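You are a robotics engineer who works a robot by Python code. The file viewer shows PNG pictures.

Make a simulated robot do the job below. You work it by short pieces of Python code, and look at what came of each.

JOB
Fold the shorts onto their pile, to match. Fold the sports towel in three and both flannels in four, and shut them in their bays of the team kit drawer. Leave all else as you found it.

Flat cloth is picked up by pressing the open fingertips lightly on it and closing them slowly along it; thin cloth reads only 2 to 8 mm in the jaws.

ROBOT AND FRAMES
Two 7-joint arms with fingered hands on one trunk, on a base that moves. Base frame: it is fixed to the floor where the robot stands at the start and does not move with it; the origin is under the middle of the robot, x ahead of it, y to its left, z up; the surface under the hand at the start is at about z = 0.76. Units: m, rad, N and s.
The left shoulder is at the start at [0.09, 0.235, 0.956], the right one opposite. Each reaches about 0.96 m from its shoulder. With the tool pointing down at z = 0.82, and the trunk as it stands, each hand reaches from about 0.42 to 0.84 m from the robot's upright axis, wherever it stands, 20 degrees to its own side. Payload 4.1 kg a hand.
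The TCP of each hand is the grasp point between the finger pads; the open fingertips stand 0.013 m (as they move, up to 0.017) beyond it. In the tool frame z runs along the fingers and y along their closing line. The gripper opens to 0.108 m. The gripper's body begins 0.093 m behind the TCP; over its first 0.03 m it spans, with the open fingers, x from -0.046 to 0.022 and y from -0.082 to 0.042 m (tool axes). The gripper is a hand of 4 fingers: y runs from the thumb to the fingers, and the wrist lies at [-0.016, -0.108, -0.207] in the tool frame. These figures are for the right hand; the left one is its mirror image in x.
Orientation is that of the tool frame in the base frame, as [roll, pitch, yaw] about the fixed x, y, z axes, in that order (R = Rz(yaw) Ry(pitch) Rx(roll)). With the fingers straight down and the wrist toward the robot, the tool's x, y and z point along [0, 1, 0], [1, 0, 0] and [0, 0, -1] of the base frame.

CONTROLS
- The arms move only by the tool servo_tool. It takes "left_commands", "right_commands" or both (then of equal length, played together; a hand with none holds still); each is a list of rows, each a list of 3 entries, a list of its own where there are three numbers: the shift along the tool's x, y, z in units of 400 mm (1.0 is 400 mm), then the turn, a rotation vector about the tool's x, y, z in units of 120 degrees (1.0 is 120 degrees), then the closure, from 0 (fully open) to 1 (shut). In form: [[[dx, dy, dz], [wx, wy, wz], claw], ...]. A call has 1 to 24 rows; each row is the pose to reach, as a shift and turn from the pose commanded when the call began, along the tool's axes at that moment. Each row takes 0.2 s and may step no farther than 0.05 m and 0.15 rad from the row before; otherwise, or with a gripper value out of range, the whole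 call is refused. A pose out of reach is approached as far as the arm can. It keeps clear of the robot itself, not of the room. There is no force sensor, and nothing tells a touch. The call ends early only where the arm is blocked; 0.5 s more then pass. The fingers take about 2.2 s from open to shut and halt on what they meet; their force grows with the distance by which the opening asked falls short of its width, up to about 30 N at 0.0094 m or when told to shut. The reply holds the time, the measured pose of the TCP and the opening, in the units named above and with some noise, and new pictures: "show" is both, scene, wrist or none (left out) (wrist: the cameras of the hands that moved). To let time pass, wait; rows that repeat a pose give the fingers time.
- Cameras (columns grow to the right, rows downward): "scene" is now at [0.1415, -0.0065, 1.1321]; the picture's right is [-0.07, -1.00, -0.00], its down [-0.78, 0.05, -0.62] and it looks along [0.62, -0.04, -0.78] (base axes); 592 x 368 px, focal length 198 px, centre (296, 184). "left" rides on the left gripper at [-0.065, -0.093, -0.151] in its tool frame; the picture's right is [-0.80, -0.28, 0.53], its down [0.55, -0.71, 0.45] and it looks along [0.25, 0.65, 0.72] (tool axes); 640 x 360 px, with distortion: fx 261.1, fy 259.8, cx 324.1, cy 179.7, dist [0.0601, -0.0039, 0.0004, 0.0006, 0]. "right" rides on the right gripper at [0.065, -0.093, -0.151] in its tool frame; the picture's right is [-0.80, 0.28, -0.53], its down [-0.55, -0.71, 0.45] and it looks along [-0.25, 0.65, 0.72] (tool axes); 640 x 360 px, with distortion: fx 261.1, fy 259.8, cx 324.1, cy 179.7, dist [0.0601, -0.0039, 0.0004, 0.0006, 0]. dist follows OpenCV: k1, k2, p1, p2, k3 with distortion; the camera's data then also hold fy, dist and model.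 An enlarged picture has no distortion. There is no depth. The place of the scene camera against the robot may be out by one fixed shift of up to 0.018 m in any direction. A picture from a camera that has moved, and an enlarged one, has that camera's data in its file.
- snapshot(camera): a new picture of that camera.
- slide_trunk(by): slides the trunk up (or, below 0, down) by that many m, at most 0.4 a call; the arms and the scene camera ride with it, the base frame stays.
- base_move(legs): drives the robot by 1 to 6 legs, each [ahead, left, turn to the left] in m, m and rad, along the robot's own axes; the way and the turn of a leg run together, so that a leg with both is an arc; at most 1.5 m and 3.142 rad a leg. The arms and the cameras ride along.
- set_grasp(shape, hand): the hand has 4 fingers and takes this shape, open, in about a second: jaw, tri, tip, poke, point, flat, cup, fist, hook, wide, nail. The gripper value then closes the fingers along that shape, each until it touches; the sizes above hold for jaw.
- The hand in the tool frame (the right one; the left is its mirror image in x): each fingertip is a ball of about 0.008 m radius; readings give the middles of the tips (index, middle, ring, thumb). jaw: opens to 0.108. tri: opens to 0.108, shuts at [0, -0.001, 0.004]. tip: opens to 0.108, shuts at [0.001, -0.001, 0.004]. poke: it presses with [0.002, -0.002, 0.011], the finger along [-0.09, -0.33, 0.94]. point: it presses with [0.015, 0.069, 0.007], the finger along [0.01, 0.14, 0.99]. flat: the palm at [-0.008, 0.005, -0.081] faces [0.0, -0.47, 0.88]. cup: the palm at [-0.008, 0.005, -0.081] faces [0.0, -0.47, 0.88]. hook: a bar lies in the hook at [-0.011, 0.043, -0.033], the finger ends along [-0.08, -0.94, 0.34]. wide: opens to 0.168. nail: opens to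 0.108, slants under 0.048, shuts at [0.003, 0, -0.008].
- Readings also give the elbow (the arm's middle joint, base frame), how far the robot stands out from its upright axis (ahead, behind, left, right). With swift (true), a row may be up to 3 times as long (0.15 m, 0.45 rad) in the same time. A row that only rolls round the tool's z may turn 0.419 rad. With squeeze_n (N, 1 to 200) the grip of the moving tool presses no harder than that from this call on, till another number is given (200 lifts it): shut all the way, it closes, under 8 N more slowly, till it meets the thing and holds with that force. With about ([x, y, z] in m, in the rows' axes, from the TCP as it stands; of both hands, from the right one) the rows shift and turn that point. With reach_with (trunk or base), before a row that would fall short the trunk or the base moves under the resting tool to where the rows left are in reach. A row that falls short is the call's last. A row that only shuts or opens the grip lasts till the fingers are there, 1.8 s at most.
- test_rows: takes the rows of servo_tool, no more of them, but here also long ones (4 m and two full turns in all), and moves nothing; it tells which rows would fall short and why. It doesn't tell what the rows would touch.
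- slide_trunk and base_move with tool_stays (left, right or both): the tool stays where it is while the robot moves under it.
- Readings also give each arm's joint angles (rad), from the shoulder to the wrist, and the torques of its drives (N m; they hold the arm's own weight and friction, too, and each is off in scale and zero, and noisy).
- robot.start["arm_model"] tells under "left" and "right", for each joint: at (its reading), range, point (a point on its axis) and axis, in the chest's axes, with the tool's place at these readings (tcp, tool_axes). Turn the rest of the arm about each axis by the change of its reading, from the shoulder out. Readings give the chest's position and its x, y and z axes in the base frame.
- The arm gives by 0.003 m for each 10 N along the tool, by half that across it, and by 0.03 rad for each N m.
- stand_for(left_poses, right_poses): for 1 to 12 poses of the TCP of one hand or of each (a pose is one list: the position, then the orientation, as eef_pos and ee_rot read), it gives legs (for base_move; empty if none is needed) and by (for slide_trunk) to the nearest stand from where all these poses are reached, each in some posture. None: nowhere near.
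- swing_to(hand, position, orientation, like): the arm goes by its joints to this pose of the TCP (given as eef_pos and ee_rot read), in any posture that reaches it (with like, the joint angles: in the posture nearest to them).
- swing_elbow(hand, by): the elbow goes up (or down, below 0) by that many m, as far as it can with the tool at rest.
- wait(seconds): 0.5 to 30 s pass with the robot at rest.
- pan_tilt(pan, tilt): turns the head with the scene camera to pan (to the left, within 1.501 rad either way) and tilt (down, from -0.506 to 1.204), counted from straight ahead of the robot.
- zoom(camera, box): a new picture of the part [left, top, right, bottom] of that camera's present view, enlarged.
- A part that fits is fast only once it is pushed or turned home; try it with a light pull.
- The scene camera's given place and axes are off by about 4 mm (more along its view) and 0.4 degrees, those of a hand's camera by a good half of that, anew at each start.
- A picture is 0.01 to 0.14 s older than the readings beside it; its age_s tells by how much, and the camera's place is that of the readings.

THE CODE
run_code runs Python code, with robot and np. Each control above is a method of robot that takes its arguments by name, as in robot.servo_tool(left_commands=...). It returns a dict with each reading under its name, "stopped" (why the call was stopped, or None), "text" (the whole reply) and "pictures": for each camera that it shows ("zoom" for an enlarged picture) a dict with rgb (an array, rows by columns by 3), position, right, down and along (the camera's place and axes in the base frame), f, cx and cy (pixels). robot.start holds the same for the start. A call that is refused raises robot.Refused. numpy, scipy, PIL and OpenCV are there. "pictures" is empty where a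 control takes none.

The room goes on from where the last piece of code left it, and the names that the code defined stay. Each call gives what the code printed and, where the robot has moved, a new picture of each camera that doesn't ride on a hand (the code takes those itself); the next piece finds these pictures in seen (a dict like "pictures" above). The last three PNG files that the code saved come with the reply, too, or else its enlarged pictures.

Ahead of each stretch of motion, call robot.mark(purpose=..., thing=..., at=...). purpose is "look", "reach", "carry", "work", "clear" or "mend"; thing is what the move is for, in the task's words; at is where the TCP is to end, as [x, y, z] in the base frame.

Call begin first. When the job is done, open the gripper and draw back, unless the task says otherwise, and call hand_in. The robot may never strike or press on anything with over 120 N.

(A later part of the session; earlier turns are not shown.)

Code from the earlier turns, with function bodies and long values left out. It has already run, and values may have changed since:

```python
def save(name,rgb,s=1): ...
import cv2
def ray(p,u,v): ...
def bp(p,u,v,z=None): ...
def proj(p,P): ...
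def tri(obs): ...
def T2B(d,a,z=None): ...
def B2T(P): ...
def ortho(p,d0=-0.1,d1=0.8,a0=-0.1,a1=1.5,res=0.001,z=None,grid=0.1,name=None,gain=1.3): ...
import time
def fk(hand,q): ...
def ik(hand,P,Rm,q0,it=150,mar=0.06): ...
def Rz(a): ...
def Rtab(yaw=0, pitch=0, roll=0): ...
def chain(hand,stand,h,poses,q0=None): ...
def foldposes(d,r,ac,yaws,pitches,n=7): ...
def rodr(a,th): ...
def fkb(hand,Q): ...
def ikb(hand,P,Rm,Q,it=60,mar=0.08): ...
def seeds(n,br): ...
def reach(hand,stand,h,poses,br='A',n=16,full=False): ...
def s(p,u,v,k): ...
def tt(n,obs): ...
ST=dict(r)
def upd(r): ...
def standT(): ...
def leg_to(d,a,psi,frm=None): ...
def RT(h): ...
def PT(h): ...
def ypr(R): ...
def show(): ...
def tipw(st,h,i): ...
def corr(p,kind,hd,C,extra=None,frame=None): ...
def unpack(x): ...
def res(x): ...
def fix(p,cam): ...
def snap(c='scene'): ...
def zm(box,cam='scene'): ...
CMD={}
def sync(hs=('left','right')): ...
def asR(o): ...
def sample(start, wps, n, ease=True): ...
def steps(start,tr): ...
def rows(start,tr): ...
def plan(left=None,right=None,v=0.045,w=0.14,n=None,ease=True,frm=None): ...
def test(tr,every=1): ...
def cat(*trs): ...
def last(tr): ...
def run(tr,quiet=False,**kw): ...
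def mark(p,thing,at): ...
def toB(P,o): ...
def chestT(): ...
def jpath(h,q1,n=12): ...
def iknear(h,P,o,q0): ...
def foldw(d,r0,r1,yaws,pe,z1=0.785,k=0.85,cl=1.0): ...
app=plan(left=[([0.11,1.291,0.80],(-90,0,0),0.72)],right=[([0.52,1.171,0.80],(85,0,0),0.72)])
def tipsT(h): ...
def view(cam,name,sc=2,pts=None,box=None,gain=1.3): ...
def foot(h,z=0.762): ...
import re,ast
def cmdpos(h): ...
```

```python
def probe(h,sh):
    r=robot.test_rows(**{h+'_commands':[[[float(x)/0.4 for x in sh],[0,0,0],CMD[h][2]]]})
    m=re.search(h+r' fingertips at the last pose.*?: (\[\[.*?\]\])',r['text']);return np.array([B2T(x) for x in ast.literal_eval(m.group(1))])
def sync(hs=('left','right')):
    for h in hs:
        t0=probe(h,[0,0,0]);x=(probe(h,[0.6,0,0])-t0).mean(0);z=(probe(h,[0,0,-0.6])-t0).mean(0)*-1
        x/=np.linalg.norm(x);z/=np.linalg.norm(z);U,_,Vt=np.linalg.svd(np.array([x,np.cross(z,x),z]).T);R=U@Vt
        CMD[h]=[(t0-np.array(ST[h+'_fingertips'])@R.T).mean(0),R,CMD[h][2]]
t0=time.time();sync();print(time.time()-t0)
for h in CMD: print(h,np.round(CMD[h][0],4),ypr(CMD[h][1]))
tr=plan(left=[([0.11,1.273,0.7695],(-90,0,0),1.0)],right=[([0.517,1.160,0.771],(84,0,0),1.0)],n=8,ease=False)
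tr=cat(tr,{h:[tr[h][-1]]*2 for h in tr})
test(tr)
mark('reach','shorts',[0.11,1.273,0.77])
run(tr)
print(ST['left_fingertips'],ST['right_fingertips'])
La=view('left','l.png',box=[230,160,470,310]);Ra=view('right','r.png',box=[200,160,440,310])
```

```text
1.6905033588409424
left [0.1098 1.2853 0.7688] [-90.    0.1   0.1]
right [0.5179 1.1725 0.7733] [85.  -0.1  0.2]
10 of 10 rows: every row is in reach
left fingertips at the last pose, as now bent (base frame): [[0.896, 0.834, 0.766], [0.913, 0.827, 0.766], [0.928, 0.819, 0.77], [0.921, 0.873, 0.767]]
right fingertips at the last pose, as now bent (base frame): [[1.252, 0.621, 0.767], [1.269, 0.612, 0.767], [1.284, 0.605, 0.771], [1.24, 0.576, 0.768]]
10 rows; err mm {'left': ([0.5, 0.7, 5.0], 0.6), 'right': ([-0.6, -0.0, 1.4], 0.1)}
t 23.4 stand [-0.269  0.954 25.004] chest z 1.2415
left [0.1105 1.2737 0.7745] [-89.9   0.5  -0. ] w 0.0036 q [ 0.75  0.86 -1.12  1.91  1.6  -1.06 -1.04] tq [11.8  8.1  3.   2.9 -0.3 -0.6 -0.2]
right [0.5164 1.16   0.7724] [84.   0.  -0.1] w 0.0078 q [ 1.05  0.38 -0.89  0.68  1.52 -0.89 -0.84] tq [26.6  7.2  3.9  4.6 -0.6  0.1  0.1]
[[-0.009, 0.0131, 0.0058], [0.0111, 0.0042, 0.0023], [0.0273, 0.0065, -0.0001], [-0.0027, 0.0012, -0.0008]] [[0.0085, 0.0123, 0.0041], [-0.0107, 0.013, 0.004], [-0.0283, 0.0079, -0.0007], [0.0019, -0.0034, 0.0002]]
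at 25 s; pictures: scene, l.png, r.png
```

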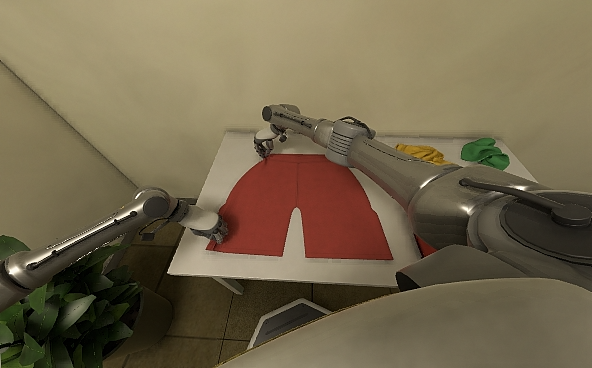

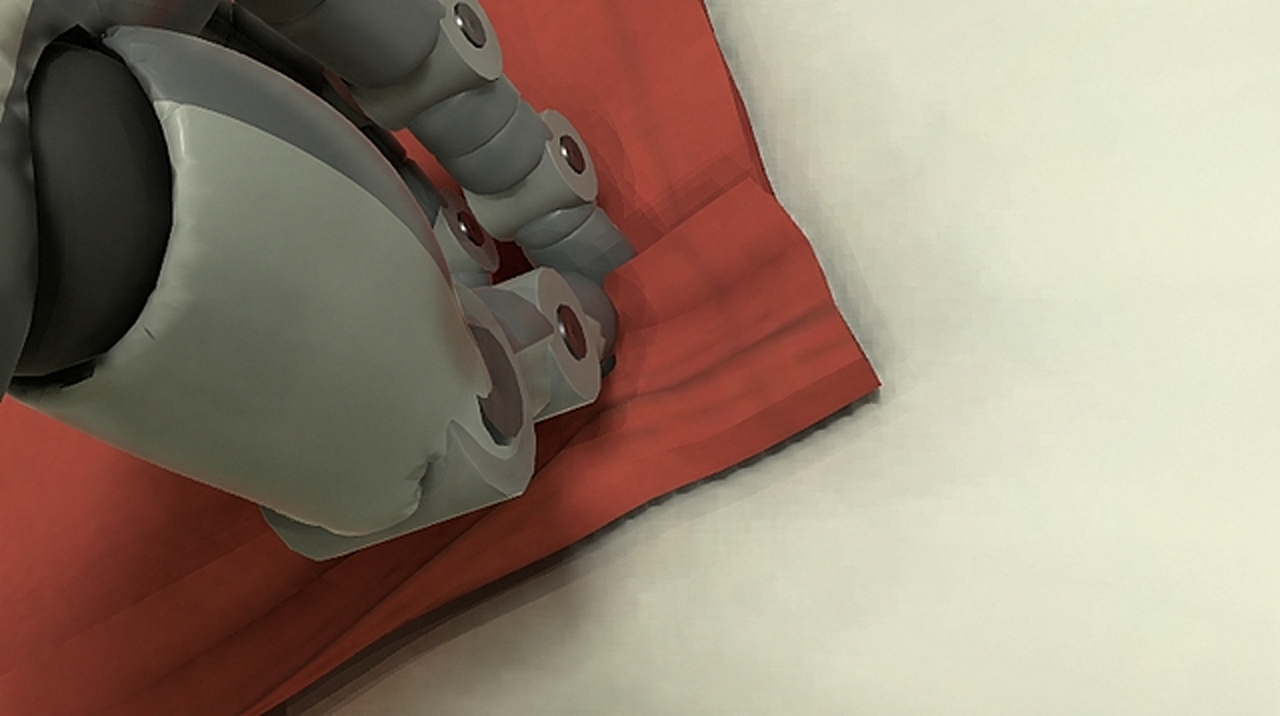

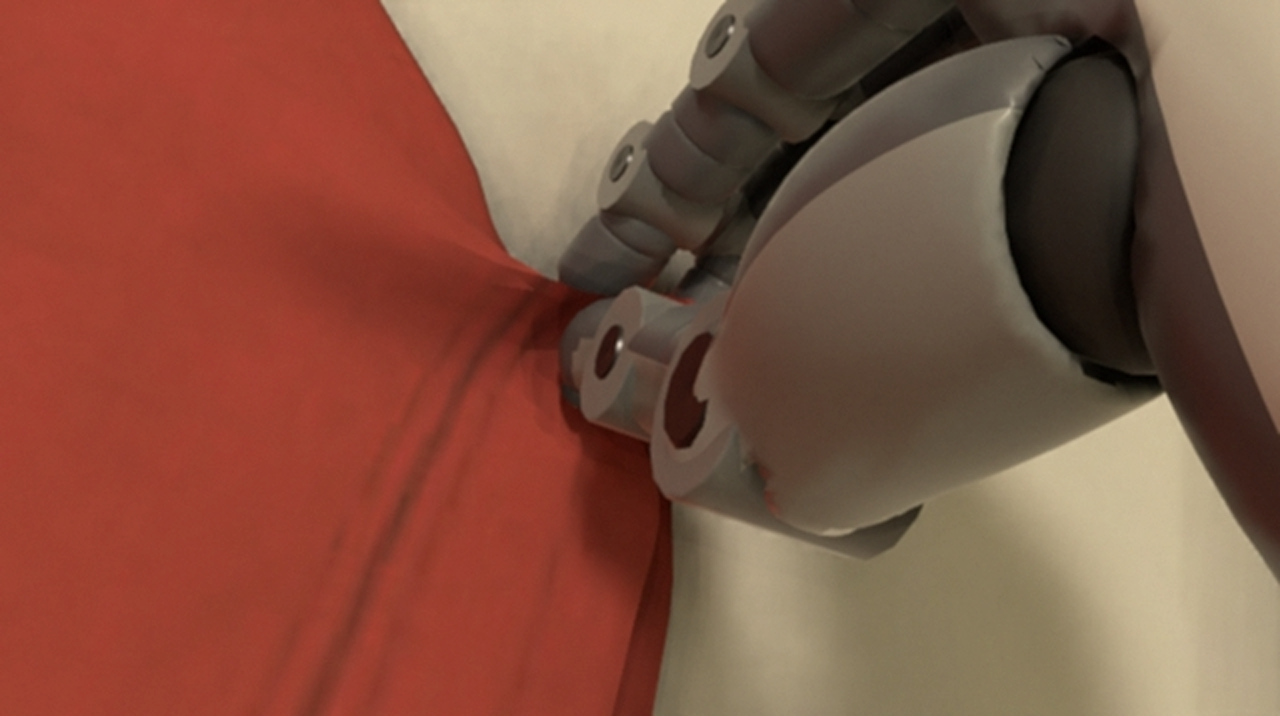

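```python
mark('work','shorts',[0.11,0.735,0.785])
run(plan(left=[([0.11,1.265,0.795],(-90,0,0),1.0),([0.11,1.215,0.85],(-90,0,0),1.0)],right=[([0.517,1.156,0.788],(84,0,0),1.0),([0.517,1.125,0.822],(84,0,0),1.0)],v=0.022))
La=view('left','l.png');Ra=view('right','r.png');Z=view('scene','z.png',box=[155,90,425,285])
```

```text
6 rows; err mm {'left': ([-2.2, 1.1, 1.5], 0.2), 'right': ([1.1, -0.6, 0.9], 0.2)}
t 27.4 stand [-0.269  0.954 25.004] chest z 1.2417
left [0.1078 1.2161 0.8515] [-89.9   0.1  -0.1] w 0.0005 q [ 0.83  0.86 -1.1   2.12  1.54 -1.1  -0.77] tq [16.5  7.   9.1  4.6 -0.1  0.6 -0. ]
right [0.5181 1.1244 0.8229] [84.1 -0.  -0.1] w 0.0024 q [ 0.99  0.57 -0.89  1.03  1.46 -0.94 -0.63] tq [28.6  8.7  7.   4.9 -0.7  0.7  0.2]
at 30 s; pictures: scene, l.png, r.png, z.png
```

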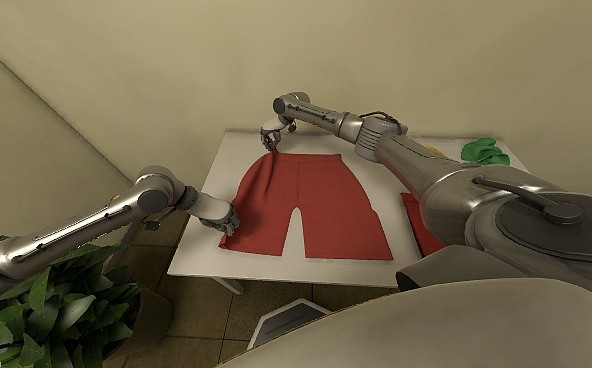

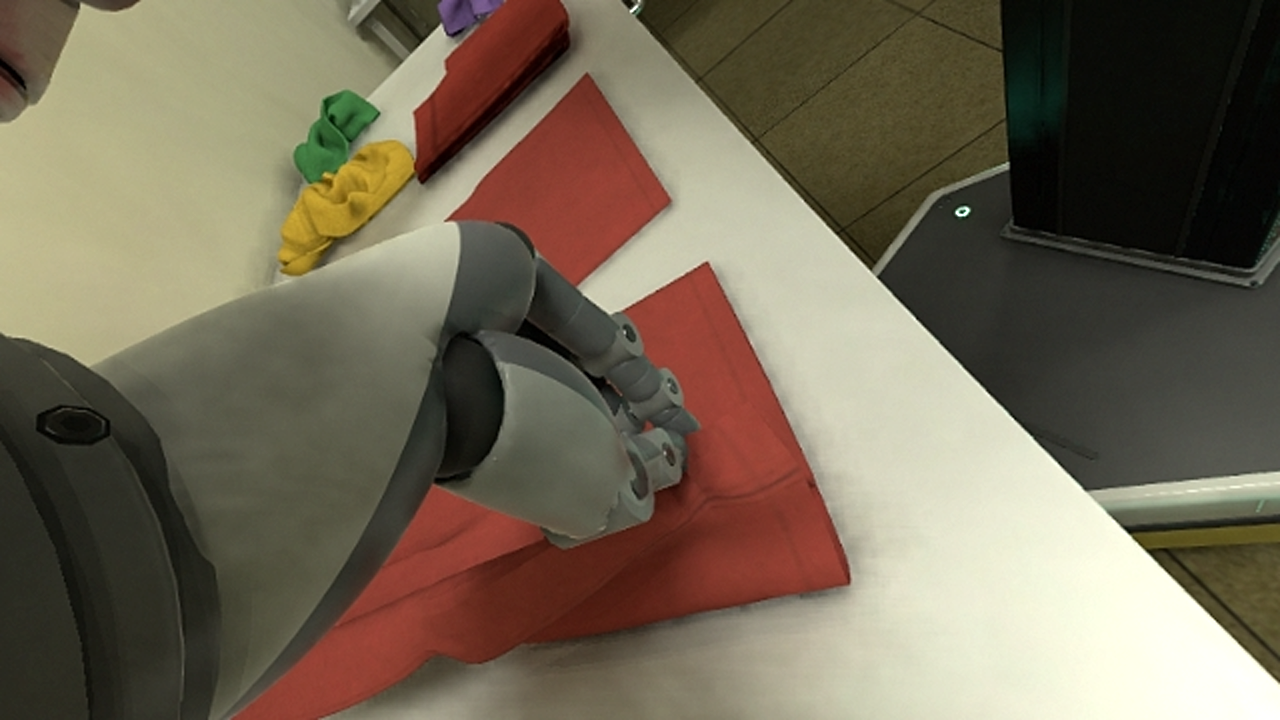

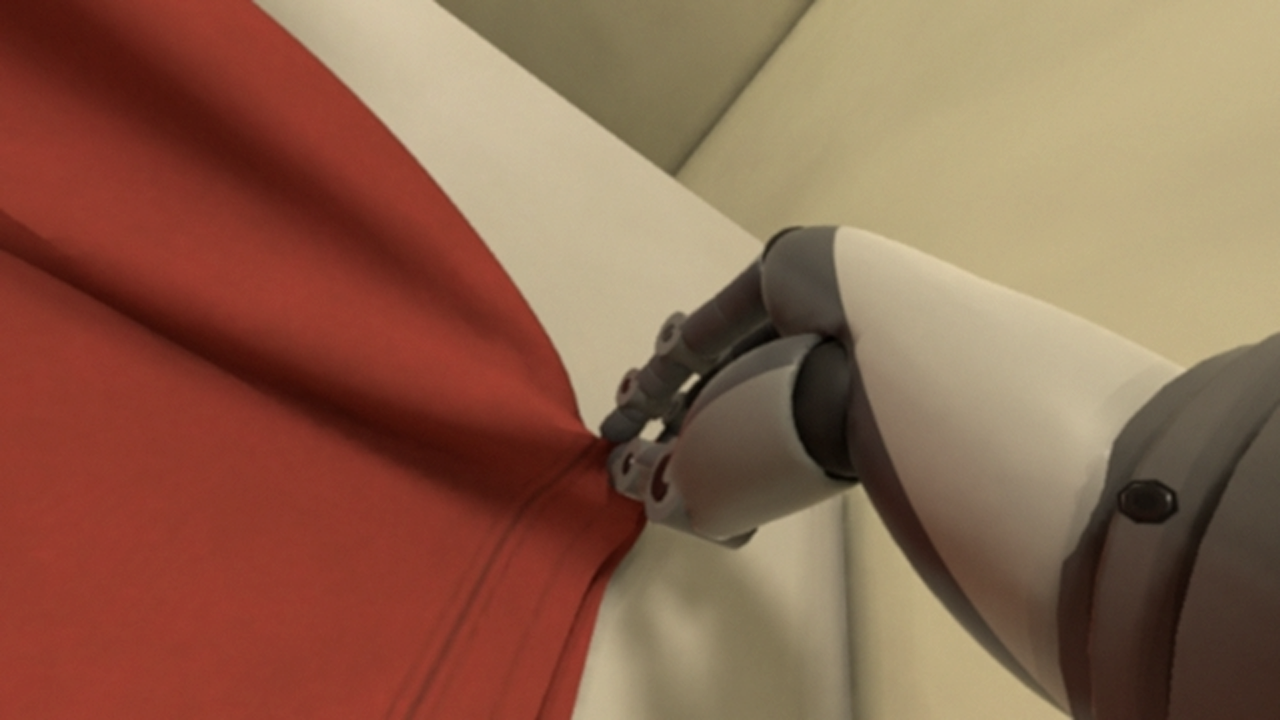

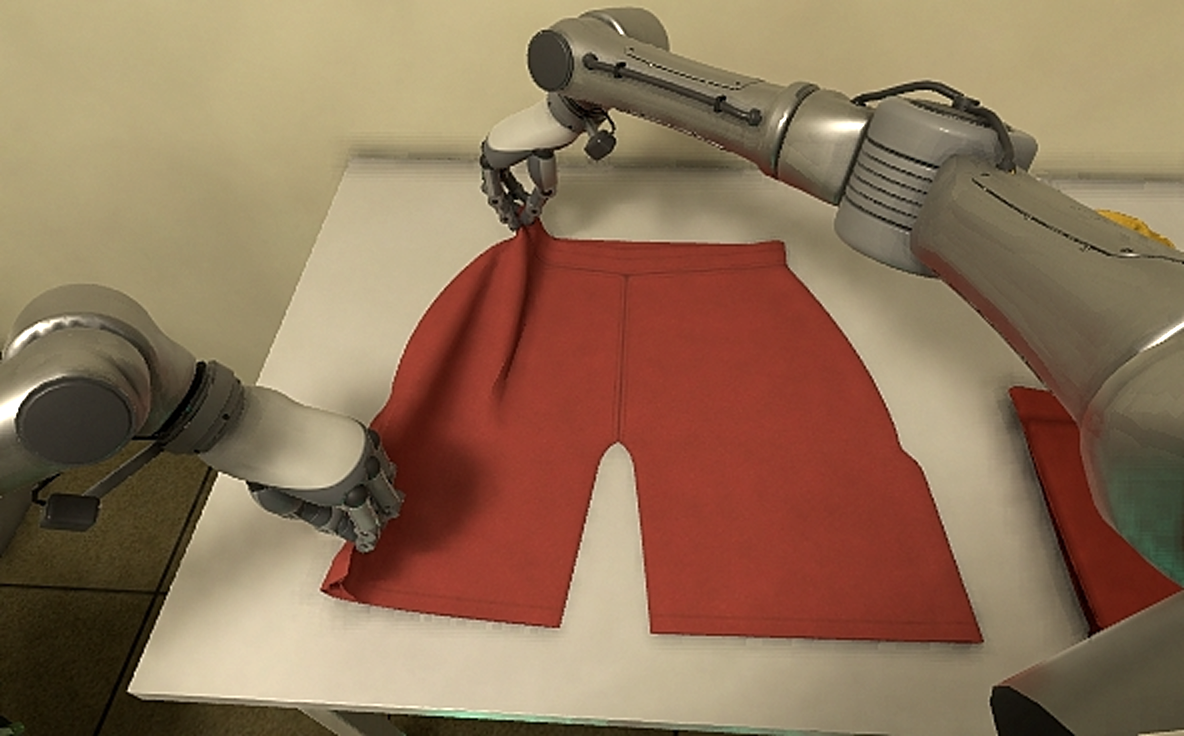

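```python
tr=plan(left=[([0.11,1.12,0.94],(-90,0,0),1.0),([0.11,1.0,1.01],(-90,0,0),1.0)],right=[([0.518,1.07,0.875],(85,4,0),1.0),([0.519,1.0,0.915],(85,12,0),1.0)],v=0.035)
test(tr);run(tr)
La=view('left','l.png');Ra=view('right','r.png');Z=view('scene','z.png',box=[155,60,425,285])
```

```text
10 of 10 rows: every row is in reach
left fingertips at the last pose, as now bent (base frame): [[0.799, 0.587, 1.004], [0.818, 0.586, 1.006], [0.836, 0.584, 1.009], [0.808, 0.595, 1.011]]
right fingertips at the last pose, as now bent (base frame): [[1.19, 0.462, 0.913], [1.209, 0.452, 0.914], [1.219, 0.438, 0.916], [1.191, 0.446, 0.914]]
10 rows; err mm {'left': ([0.9, 2.1, -0.8], 0.2), 'right': ([1.5, -1.0, -0.8], 0.4)}
t 34.4 stand [-0.269  0.954 25.004] chest z 1.2422
left [0.1109 1.0021 1.0092] [-89.9   0.1  -0.1] w 0.0 q [ 1.17  0.47 -1.1   2.28  1.41 -1.2  -0.06] tq [18.6  3.3  9.5  2.4 -0.5  1.  -0.1]
right [0.5205 0.999  0.9142] [85.3 11.8  0.2] w 0.0023 q [ 0.81  0.92 -0.66  1.39  1.71 -0.98 -0.74] tq [24.5 13.2  9.5  5.1 -0.3  0.9  0.2]
at 36 s; pictures: scene, l.png, r.png, z.png
```

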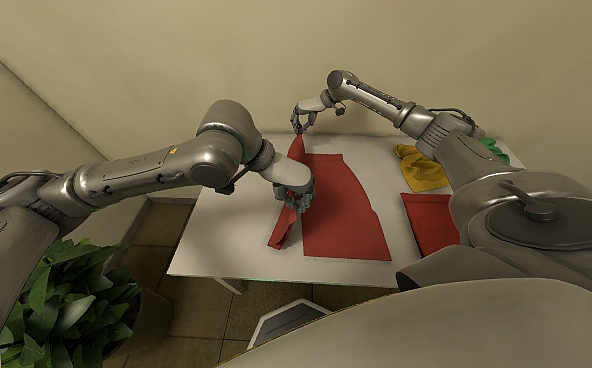

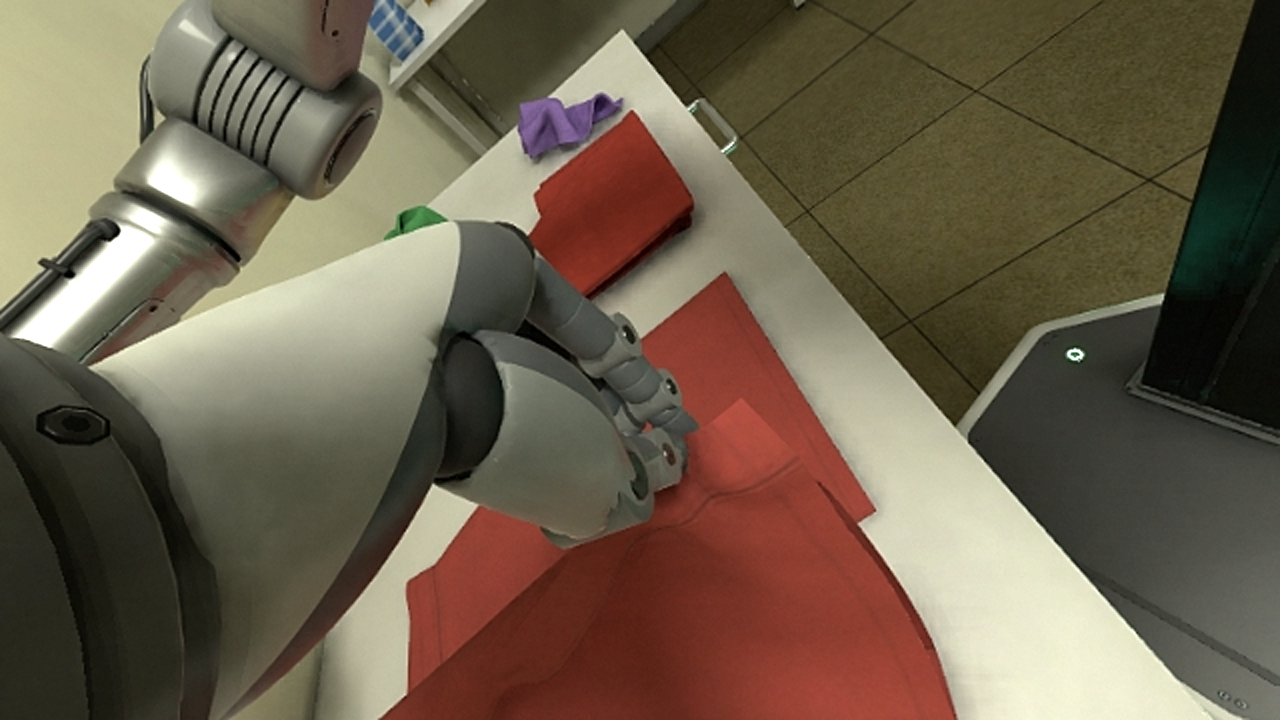

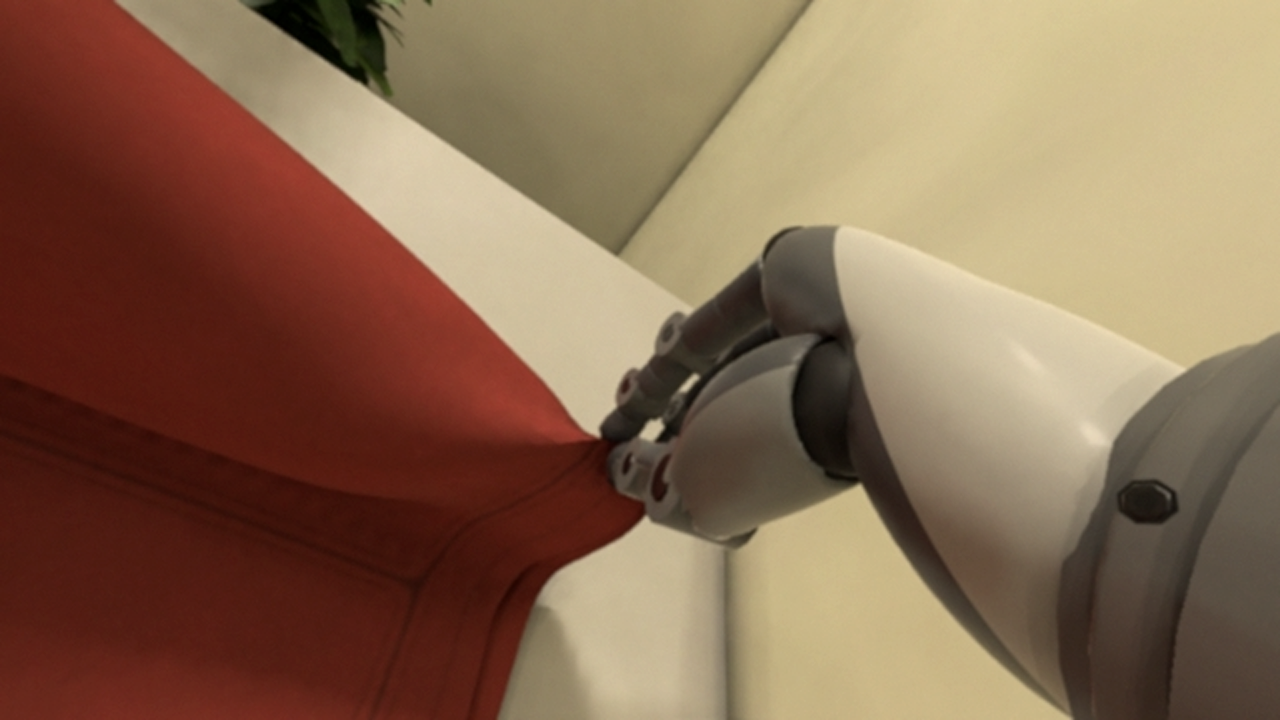

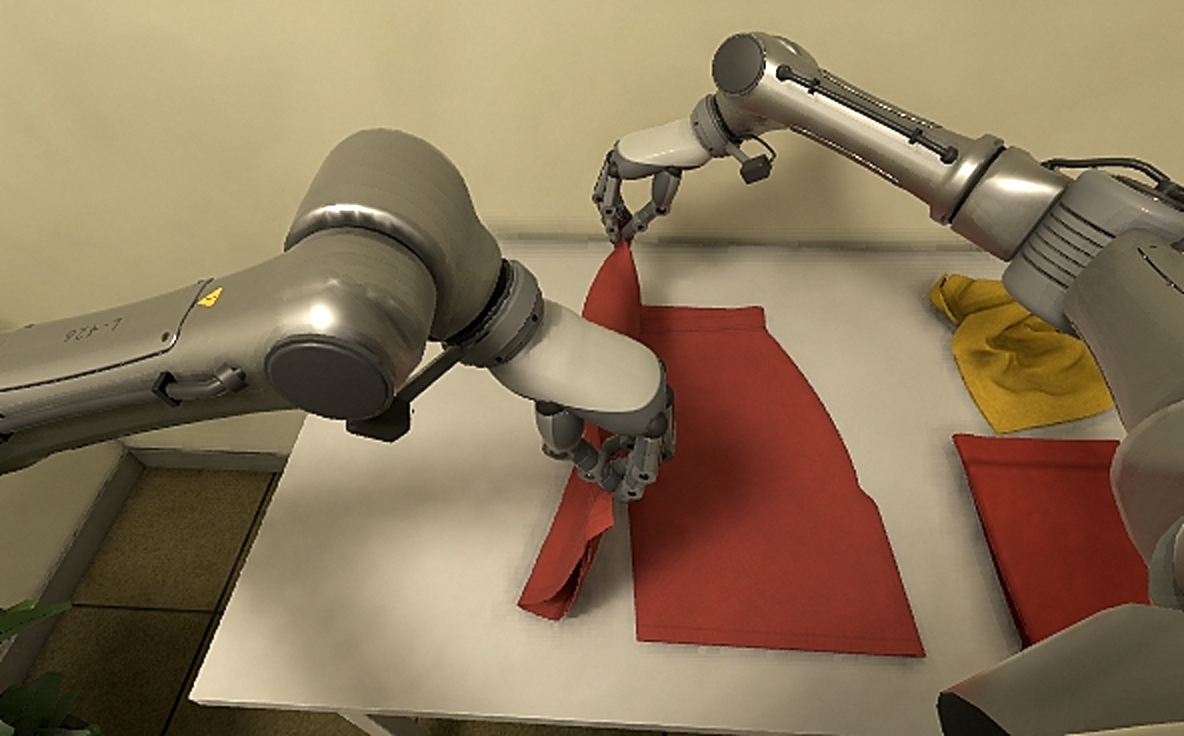

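```python
tr=plan(left=[([0.11,0.875,0.935],(-90,0,0),1.0,0.4),([0.11,0.775,0.84],(-90,0,0),1.0,0.75),([0.11,0.742,0.80],(-90,-5,0),1.0,1)],
        right=[([0.519,0.915,0.875],(86,24,0),1.0,0.4),([0.52,0.848,0.82],(88,35,0),1.0,0.75),([0.52,0.826,0.798],(88,40,0),1.0,1)],v=0.035)
test(tr);run(tr)
La=view('left','l.png');Ra=view('right','r.png');Z=view('scene','z.png',box=[200,90,450,285])
```

```text
15 of 15 rows: right hand would fall short: row 14, 15 (row 14: the arm is stretched; short by 0.006 m and 0.017 rad; the last pose is in reach with the trunk moved by -0.15 m; with reach_with the robot looks for a place from which the rows are in reach)
left fingertips at the last pose, as now bent (base frame): [[0.705, 0.349, 0.793], [0.724, 0.347, 0.796], [0.742, 0.344, 0.799], [0.714, 0.354, 0.801]]
right fingertips at the last pose, as now bent (base frame): [[1.127, 0.299, 0.801], [1.146, 0.29, 0.802], [1.157, 0.276, 0.801], [1.129, 0.284, 0.796]]
!!! t: 39.0
left_eef_pos: [0.717, 0.3576, 0.8049]
left_ee_rot: [-3.063, 0.001, -0.376]
left_gripper_width: 0.0
left_shape: jaw
left_fingertips: [[-0.0091, 0.0125, 0.0059], [0.0089, 0.0076, 0.0042], [0.0266, 0.0019, 0.0008], [-0.0028, 0.0026, -0.001]]
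left_joint angles: [1.199, -0.23, -1.641, 1.553, 1.044, -0.853, 0.099]
left_joint torques: [13.57, -2.45, 9.62, 5.34, -0.8, 1.04, -0.08]
left_elbow: [0.8197, 0.775, 1.0816]
right_eef_pos: [1.1361, 0.2875, 0.8033]
right_ee_rot: [2.47, 0.001, 2.734]
right_gripper_width: 0.0018
right_shape: jaw
right_fingertips: [[0.0099, 0.0109, 0.0054], [-0.0095, 0.0109, 0.0049], [-0.0275, 0.0045, -0.0001], [0.0027, -0.0006, 0.001]]
right_joint angles: [0.752, 0.675, 0.321, 0.365, 1.609, -1.621, -1.826]
right_joint torques: [23.34, 16.15, 2.29, 8.51, 1.07, -0.25, 0.25]
right_elbow: [0.8162, 0.2624, 1.0657]
right hand out of reach, approached as far as the arm can: row 14 (row 14: the arm is stretched; short by 0.007 m and 0.017 rad)
left joints allow a turn about the tool's z of: [0.349, -0.698]
right joints allow a turn about the tool's z of: [0.0, 0.0]
trunk travel left (down, up): [-0.75, 0.19]
robot x, y, heading: [0.4426, 0.692, 0.063]
stands out: [0.711, 0.289, 0.321, 0.697]
chest position: [0.447, 0.688, 1.2442]
chest axes: [[0.9982, 0.0595, -0.0039], [-0.0595, 0.9982, 0.0029], [0.0041, -0.0027, 1.0]]
head pan, tilt: [-0.382, 0.918]
{'left': array([-0.00188542,  0.00120822,  0.0049    ]), 'right': array([0.00390724, 0.00481692, 0.0053    ])}
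t 39.0 stand [-0.269  0.954 25.004] chest z 1.2442
left [0.1081 0.7432 0.8049] [-90.2  -4.5  -0.1] w 0.0 q [ 1.2  -0.23 -1.64  1.55  1.04 -0.85  0.1 ] tq [13.6 -2.4  9.6  5.3 -0.8  1.  -0.1]
right [0.5239 0.8308 0.8033] [88.1 38.5 -0.1] w 0.0018 q [ 0.75  0.68  0.32  0.36  1.61 -1.62 -1.83] tq [23.3 16.2  2.3  8.5  1.1 -0.2  0.2]
Traceback (most recent call last):
  File "code24", line 4, in <module>
    test(tr);run(tr)
             ~~~^^^^
  File "code14", line 56, in run
    print('!!!',r['text']);print(err);show();raise RuntimeError('off path')
                                             ^^^^^^^^^^^^^^^^^^^^^^^^^^^^^^
RuntimeError: off path
at 39 s; pictures: scene
```

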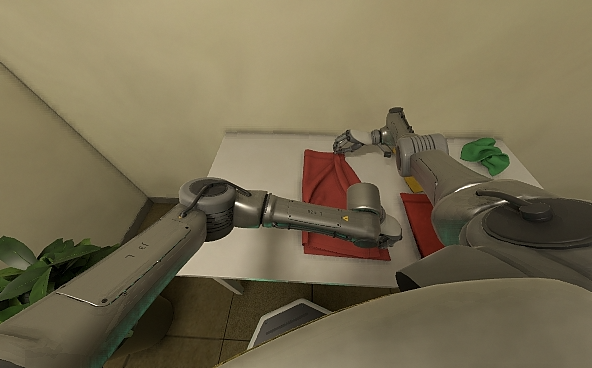

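```python
sync()
def go(tr,quiet=False,**kw):
    n=len(next(iter(tr.values())));every=int(np.ceil(n/24));idx=list(range(n-1,-1,-every))[::-1]
    r=robot.test_rows(**{h+'_commands':rows(CMD[h],[tr[h][i] for i in idx]) for h in tr})
    if 'every row is in reach' not in r['text']:
        print(len(idx),'of',n,r['text']);raise RuntimeError('not run')
    return run(tr,quiet,**kw)
La=view('left','l.png');Ra=view('right','r.png');Z=view('scene','z.png',box=[270,120,430,275])
```

```text
at 39 s; pictures: scene, l.png, r.png, z.png
```

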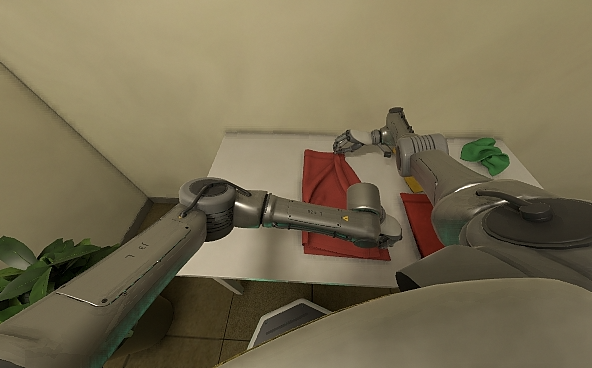

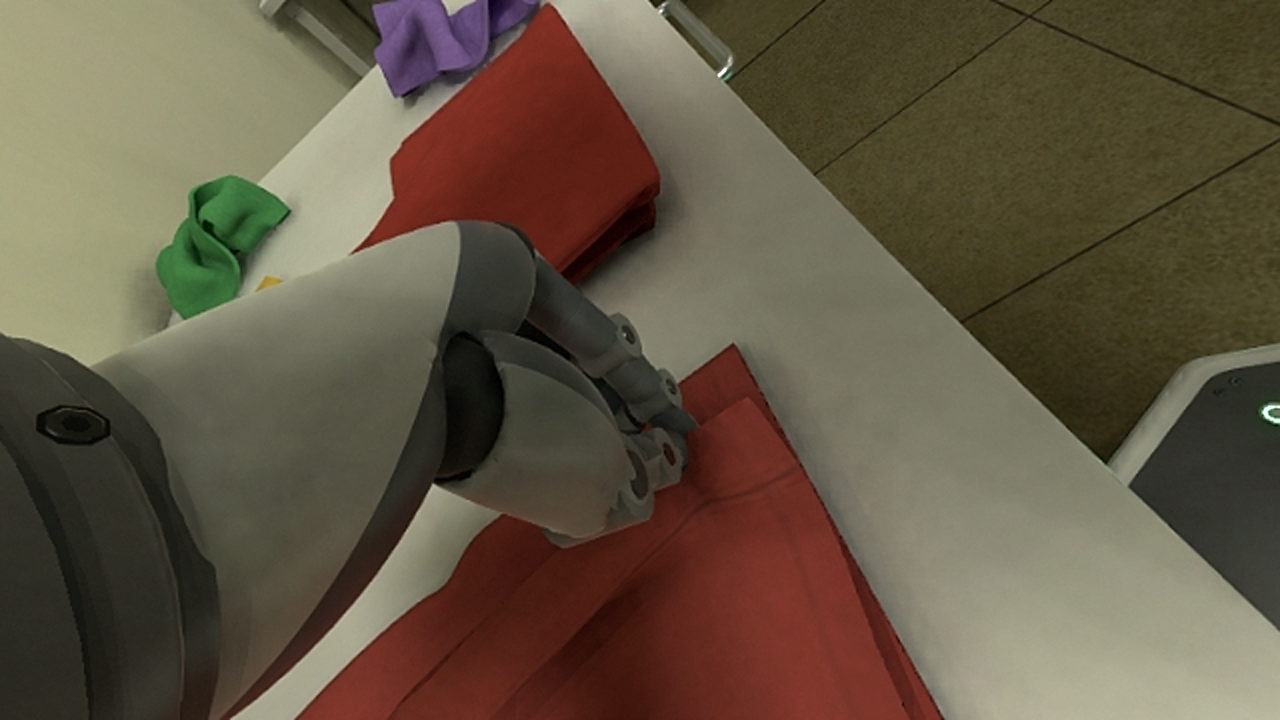

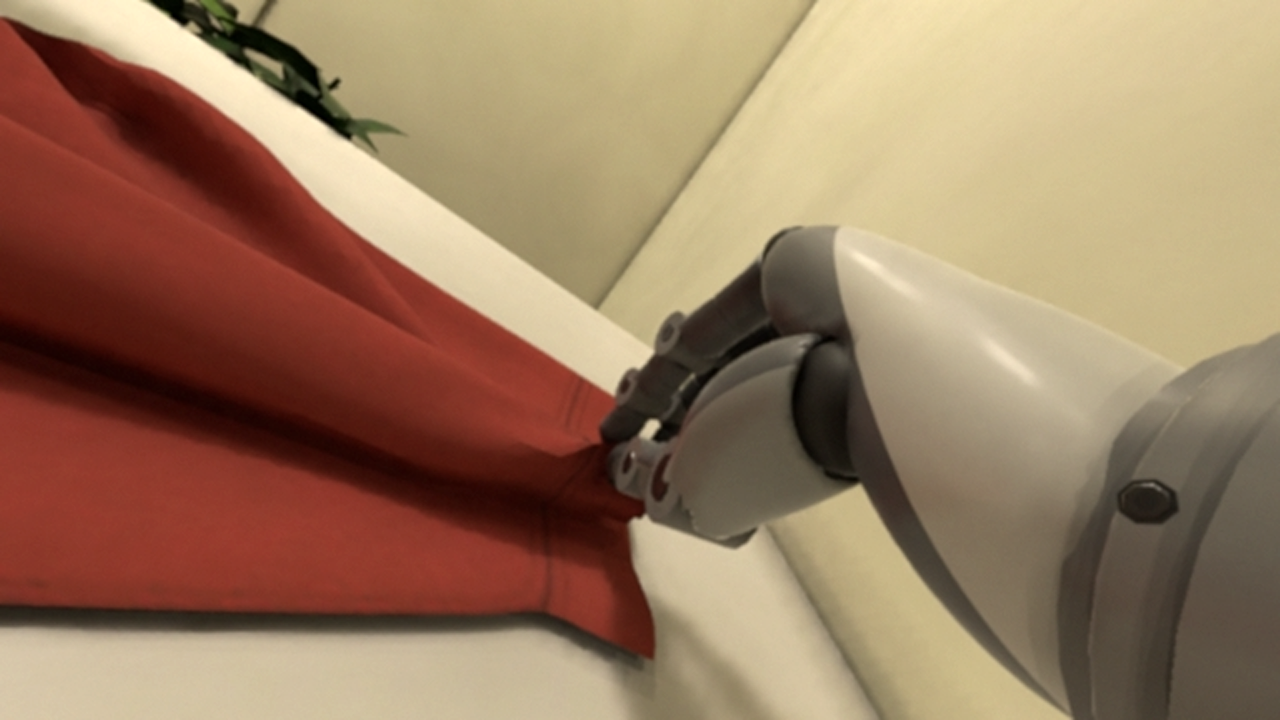

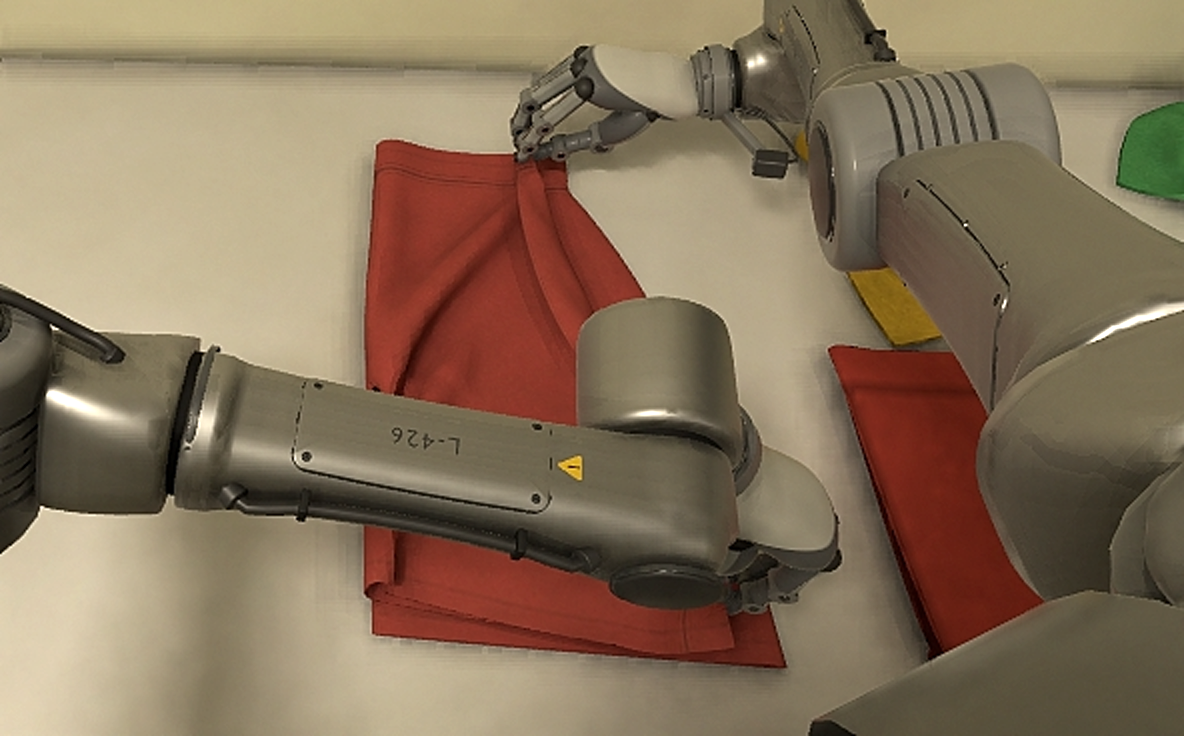

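```python
ortho(Z,d0=0,d1=0.65,a0=0.55,a1=1.15,res=0.0007,z=0.764,grid=0.05,name='o1.png',gain=1.5)
ortho(La,d0=0,d1=0.4,a0=0.55,a1=1.0,res=0.0005,z=0.762,grid=0.05,name='o2.png',gain=1.5)
for h in CMD: print(h,np.round(CMD[h][0],4),ypr(CMD[h][1]))
```

```text
left [0.1098 0.7442 0.8042] [-90.   -4.5  -0. ]
right [0.5197 0.831  0.805 ] [88.  38.4  0. ]
at 39 s; pictures: o1.png, o2.png
```

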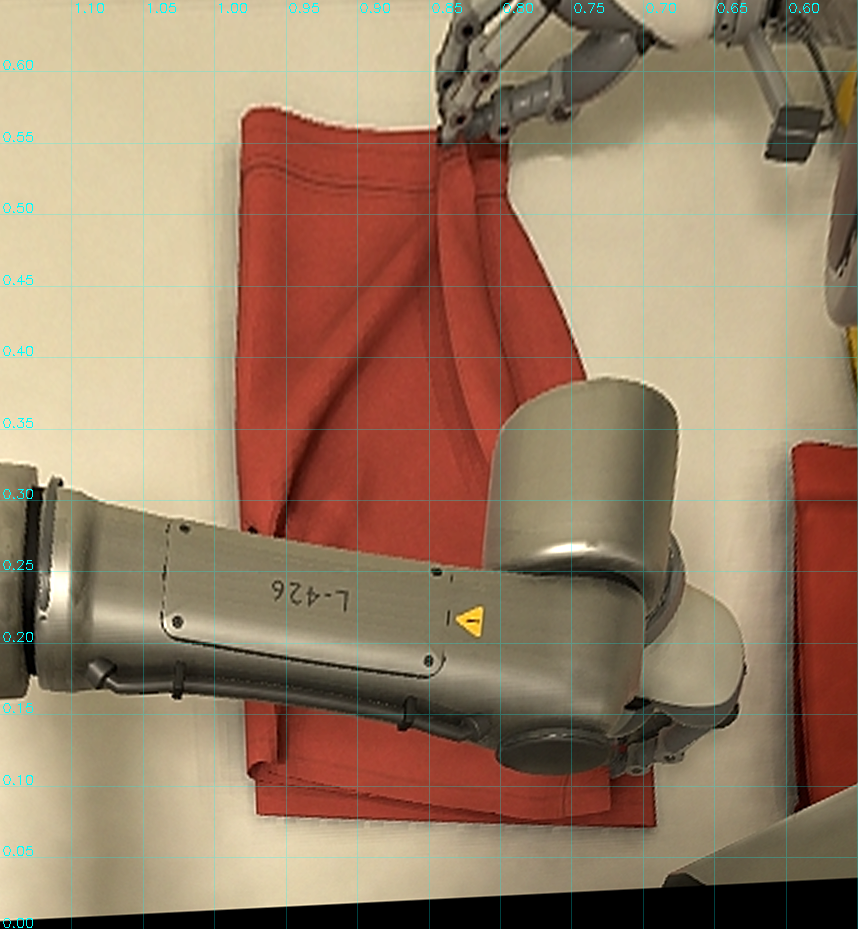

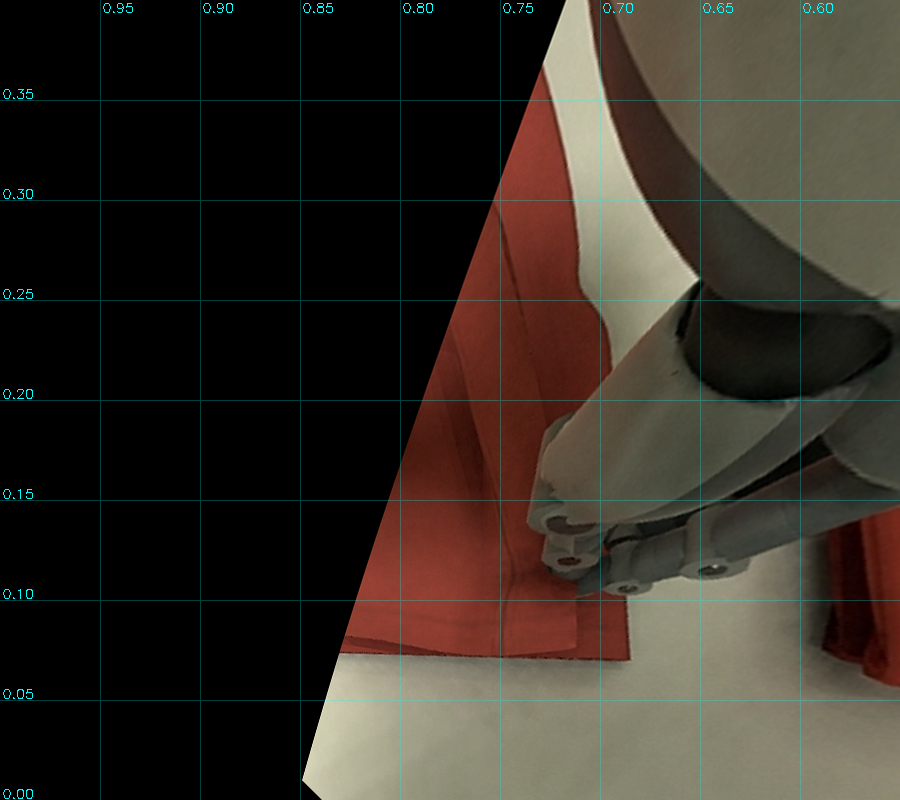

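```python
mark('clear','shorts',[0.16,0.74,0.88])
t1=plan(left=[([0.108,0.733,0.792],(-90,-2,0),1.0)],right=[([0.517,0.825,0.788],(84,30,0),1.0)],n=3)
t2=plan(left=[([0.108,0.722,0.794],(-90,0,0),0.72)],right=[([0.517,0.818,0.790],(84,30,0),0.72)],n=5,frm=last(t1),ease=False)
t3=plan(left=[([0.11,0.72,0.83],(-90,0,0),0.65),([0.13,0.76,0.88],(-90,0,0),0.6)],right=[([0.512,0.795,0.81],(82,26,0),0.65),([0.49,0.76,0.89],(75,10,0),0.6)],v=0.02,frm=last(t2))
go(cat(t1,t2,t3))
La=view('left','l.png');Ra=view('right','r.png');Z=view('scene','z.png',box=[270,120,430,275])
```

```text
16 rows; err mm {'left': ([-0.6, 0.6, -0.2], 0.1), 'right': ([0.8, 0.1, 1.0], 0.1)}
t 42.9 stand [-0.269  0.954 25.004] chest z 1.2444
left [0.1294 0.7606 0.8798] [-90.   -0.1  -0.1] w 0.0433 q [ 1.39 -0.11 -1.58  1.7   1.16 -0.76  0.15] tq [16.   1.9 10.7  3.  -0.9  0.9  0. ]
right [0.4908 0.7601 0.891 ] [74.9 10.1 -0.1] w 0.0421 q [ 0.3   0.82  0.18  1.54  1.41 -1.43 -0.86] tq [15.9 17.6  6.8  7.5  0.2  0.5  0.2]
at 43 s; pictures: scene, l.png, r.png, z.png
```

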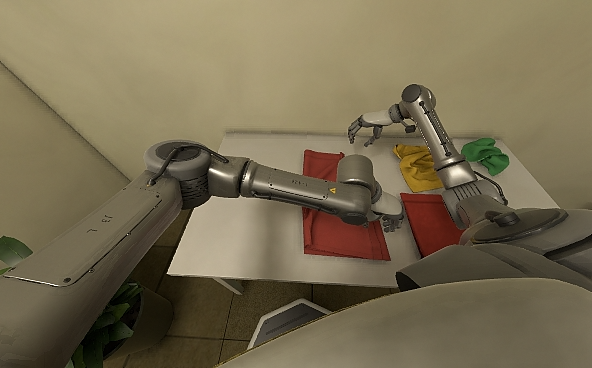

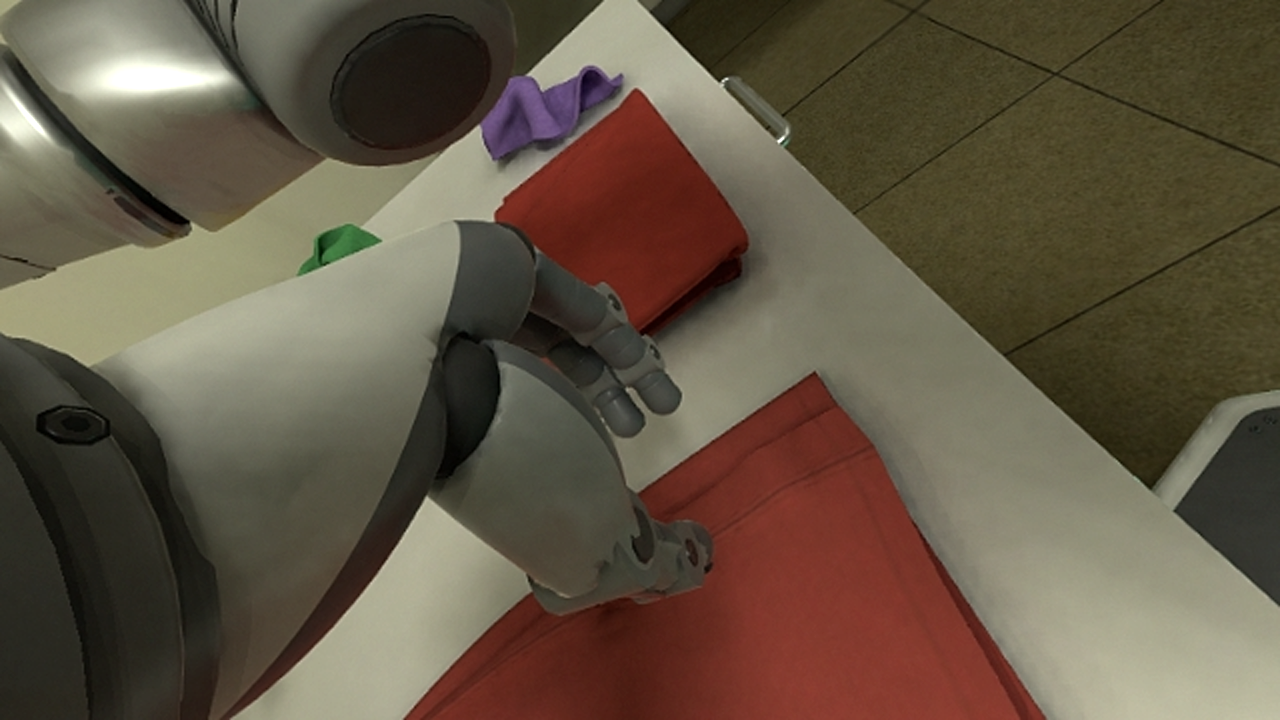

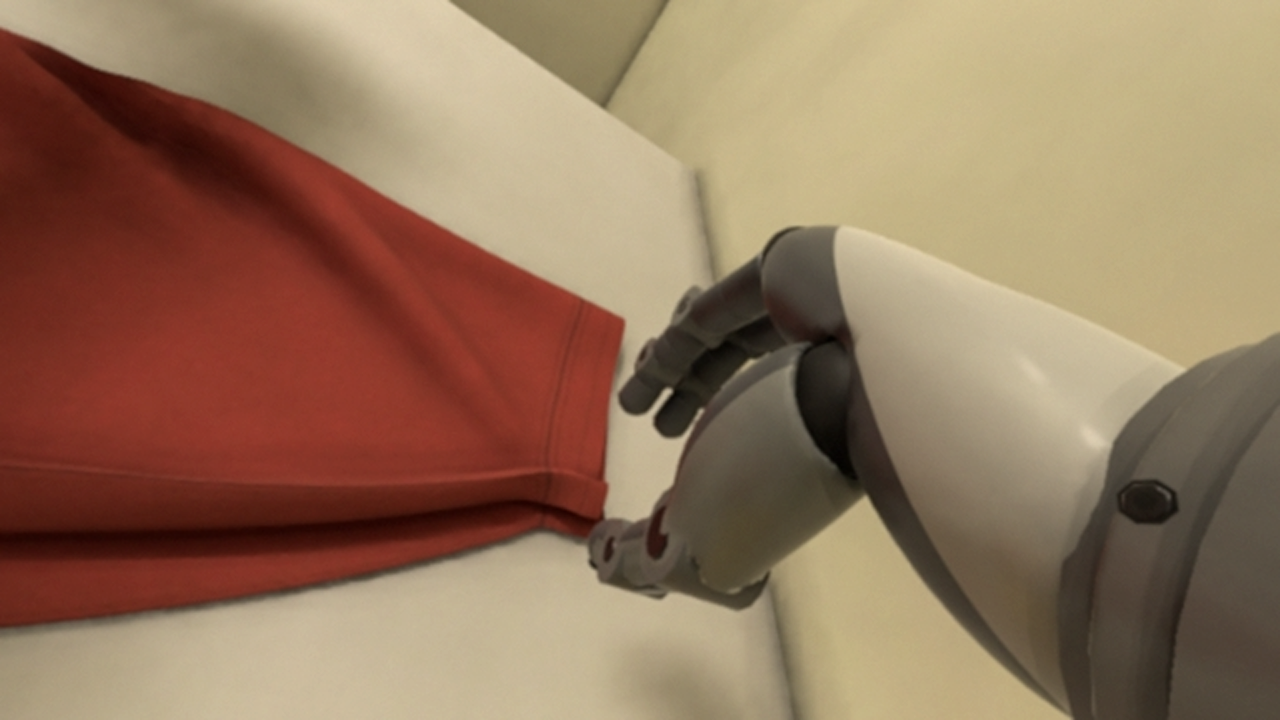

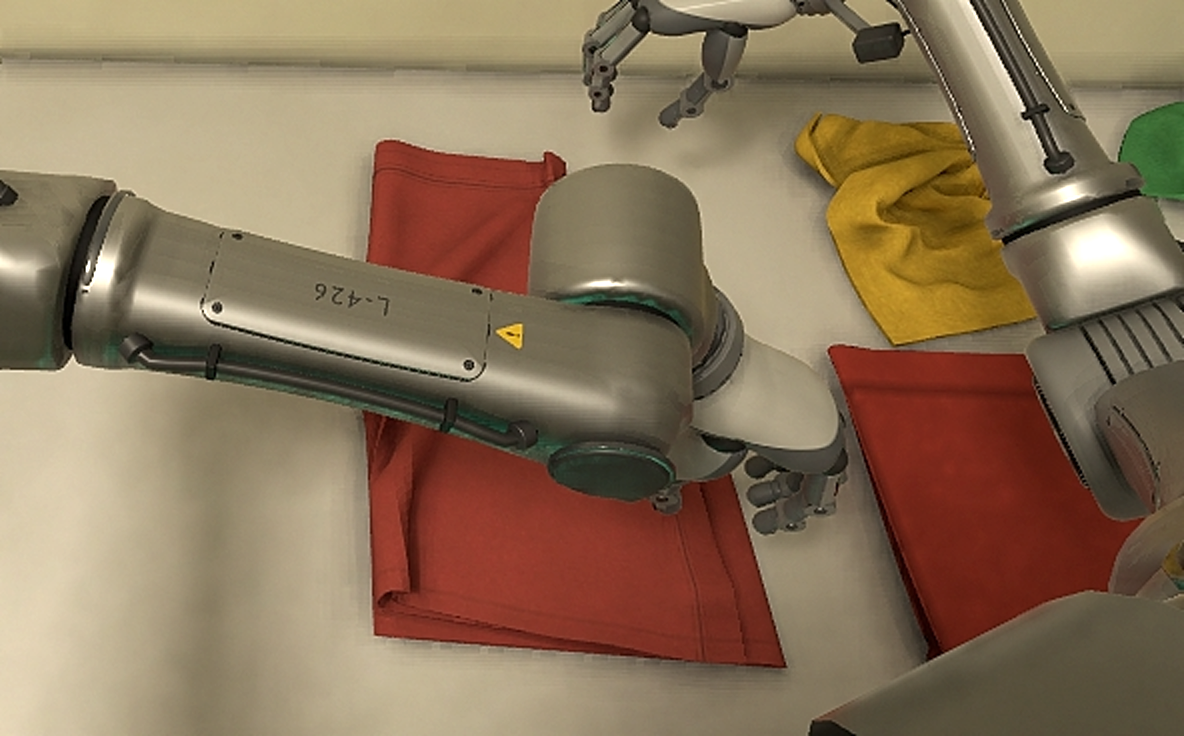

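```python
ortho(La,d0=0,d1=0.6,a0=0.6,a1=1.05,res=0.0007,z=0.768,grid=0.05,name='o1.png',gain=1.9)
ortho(Ra,d0=0,d1=0.6,a0=0.6,a1=1.05,res=0.0007,z=0.770,grid=0.05,name='o2.png',gain=1.9)
ortho(Z,d0=0,d1=0.6,a0=0.6,a1=1.05,res=0.0007,z=0.768,grid=0.05,name='o3.png',gain=1.5)
```

```text
at 43 s; pictures: o1.png, o2.png, o3.png
```

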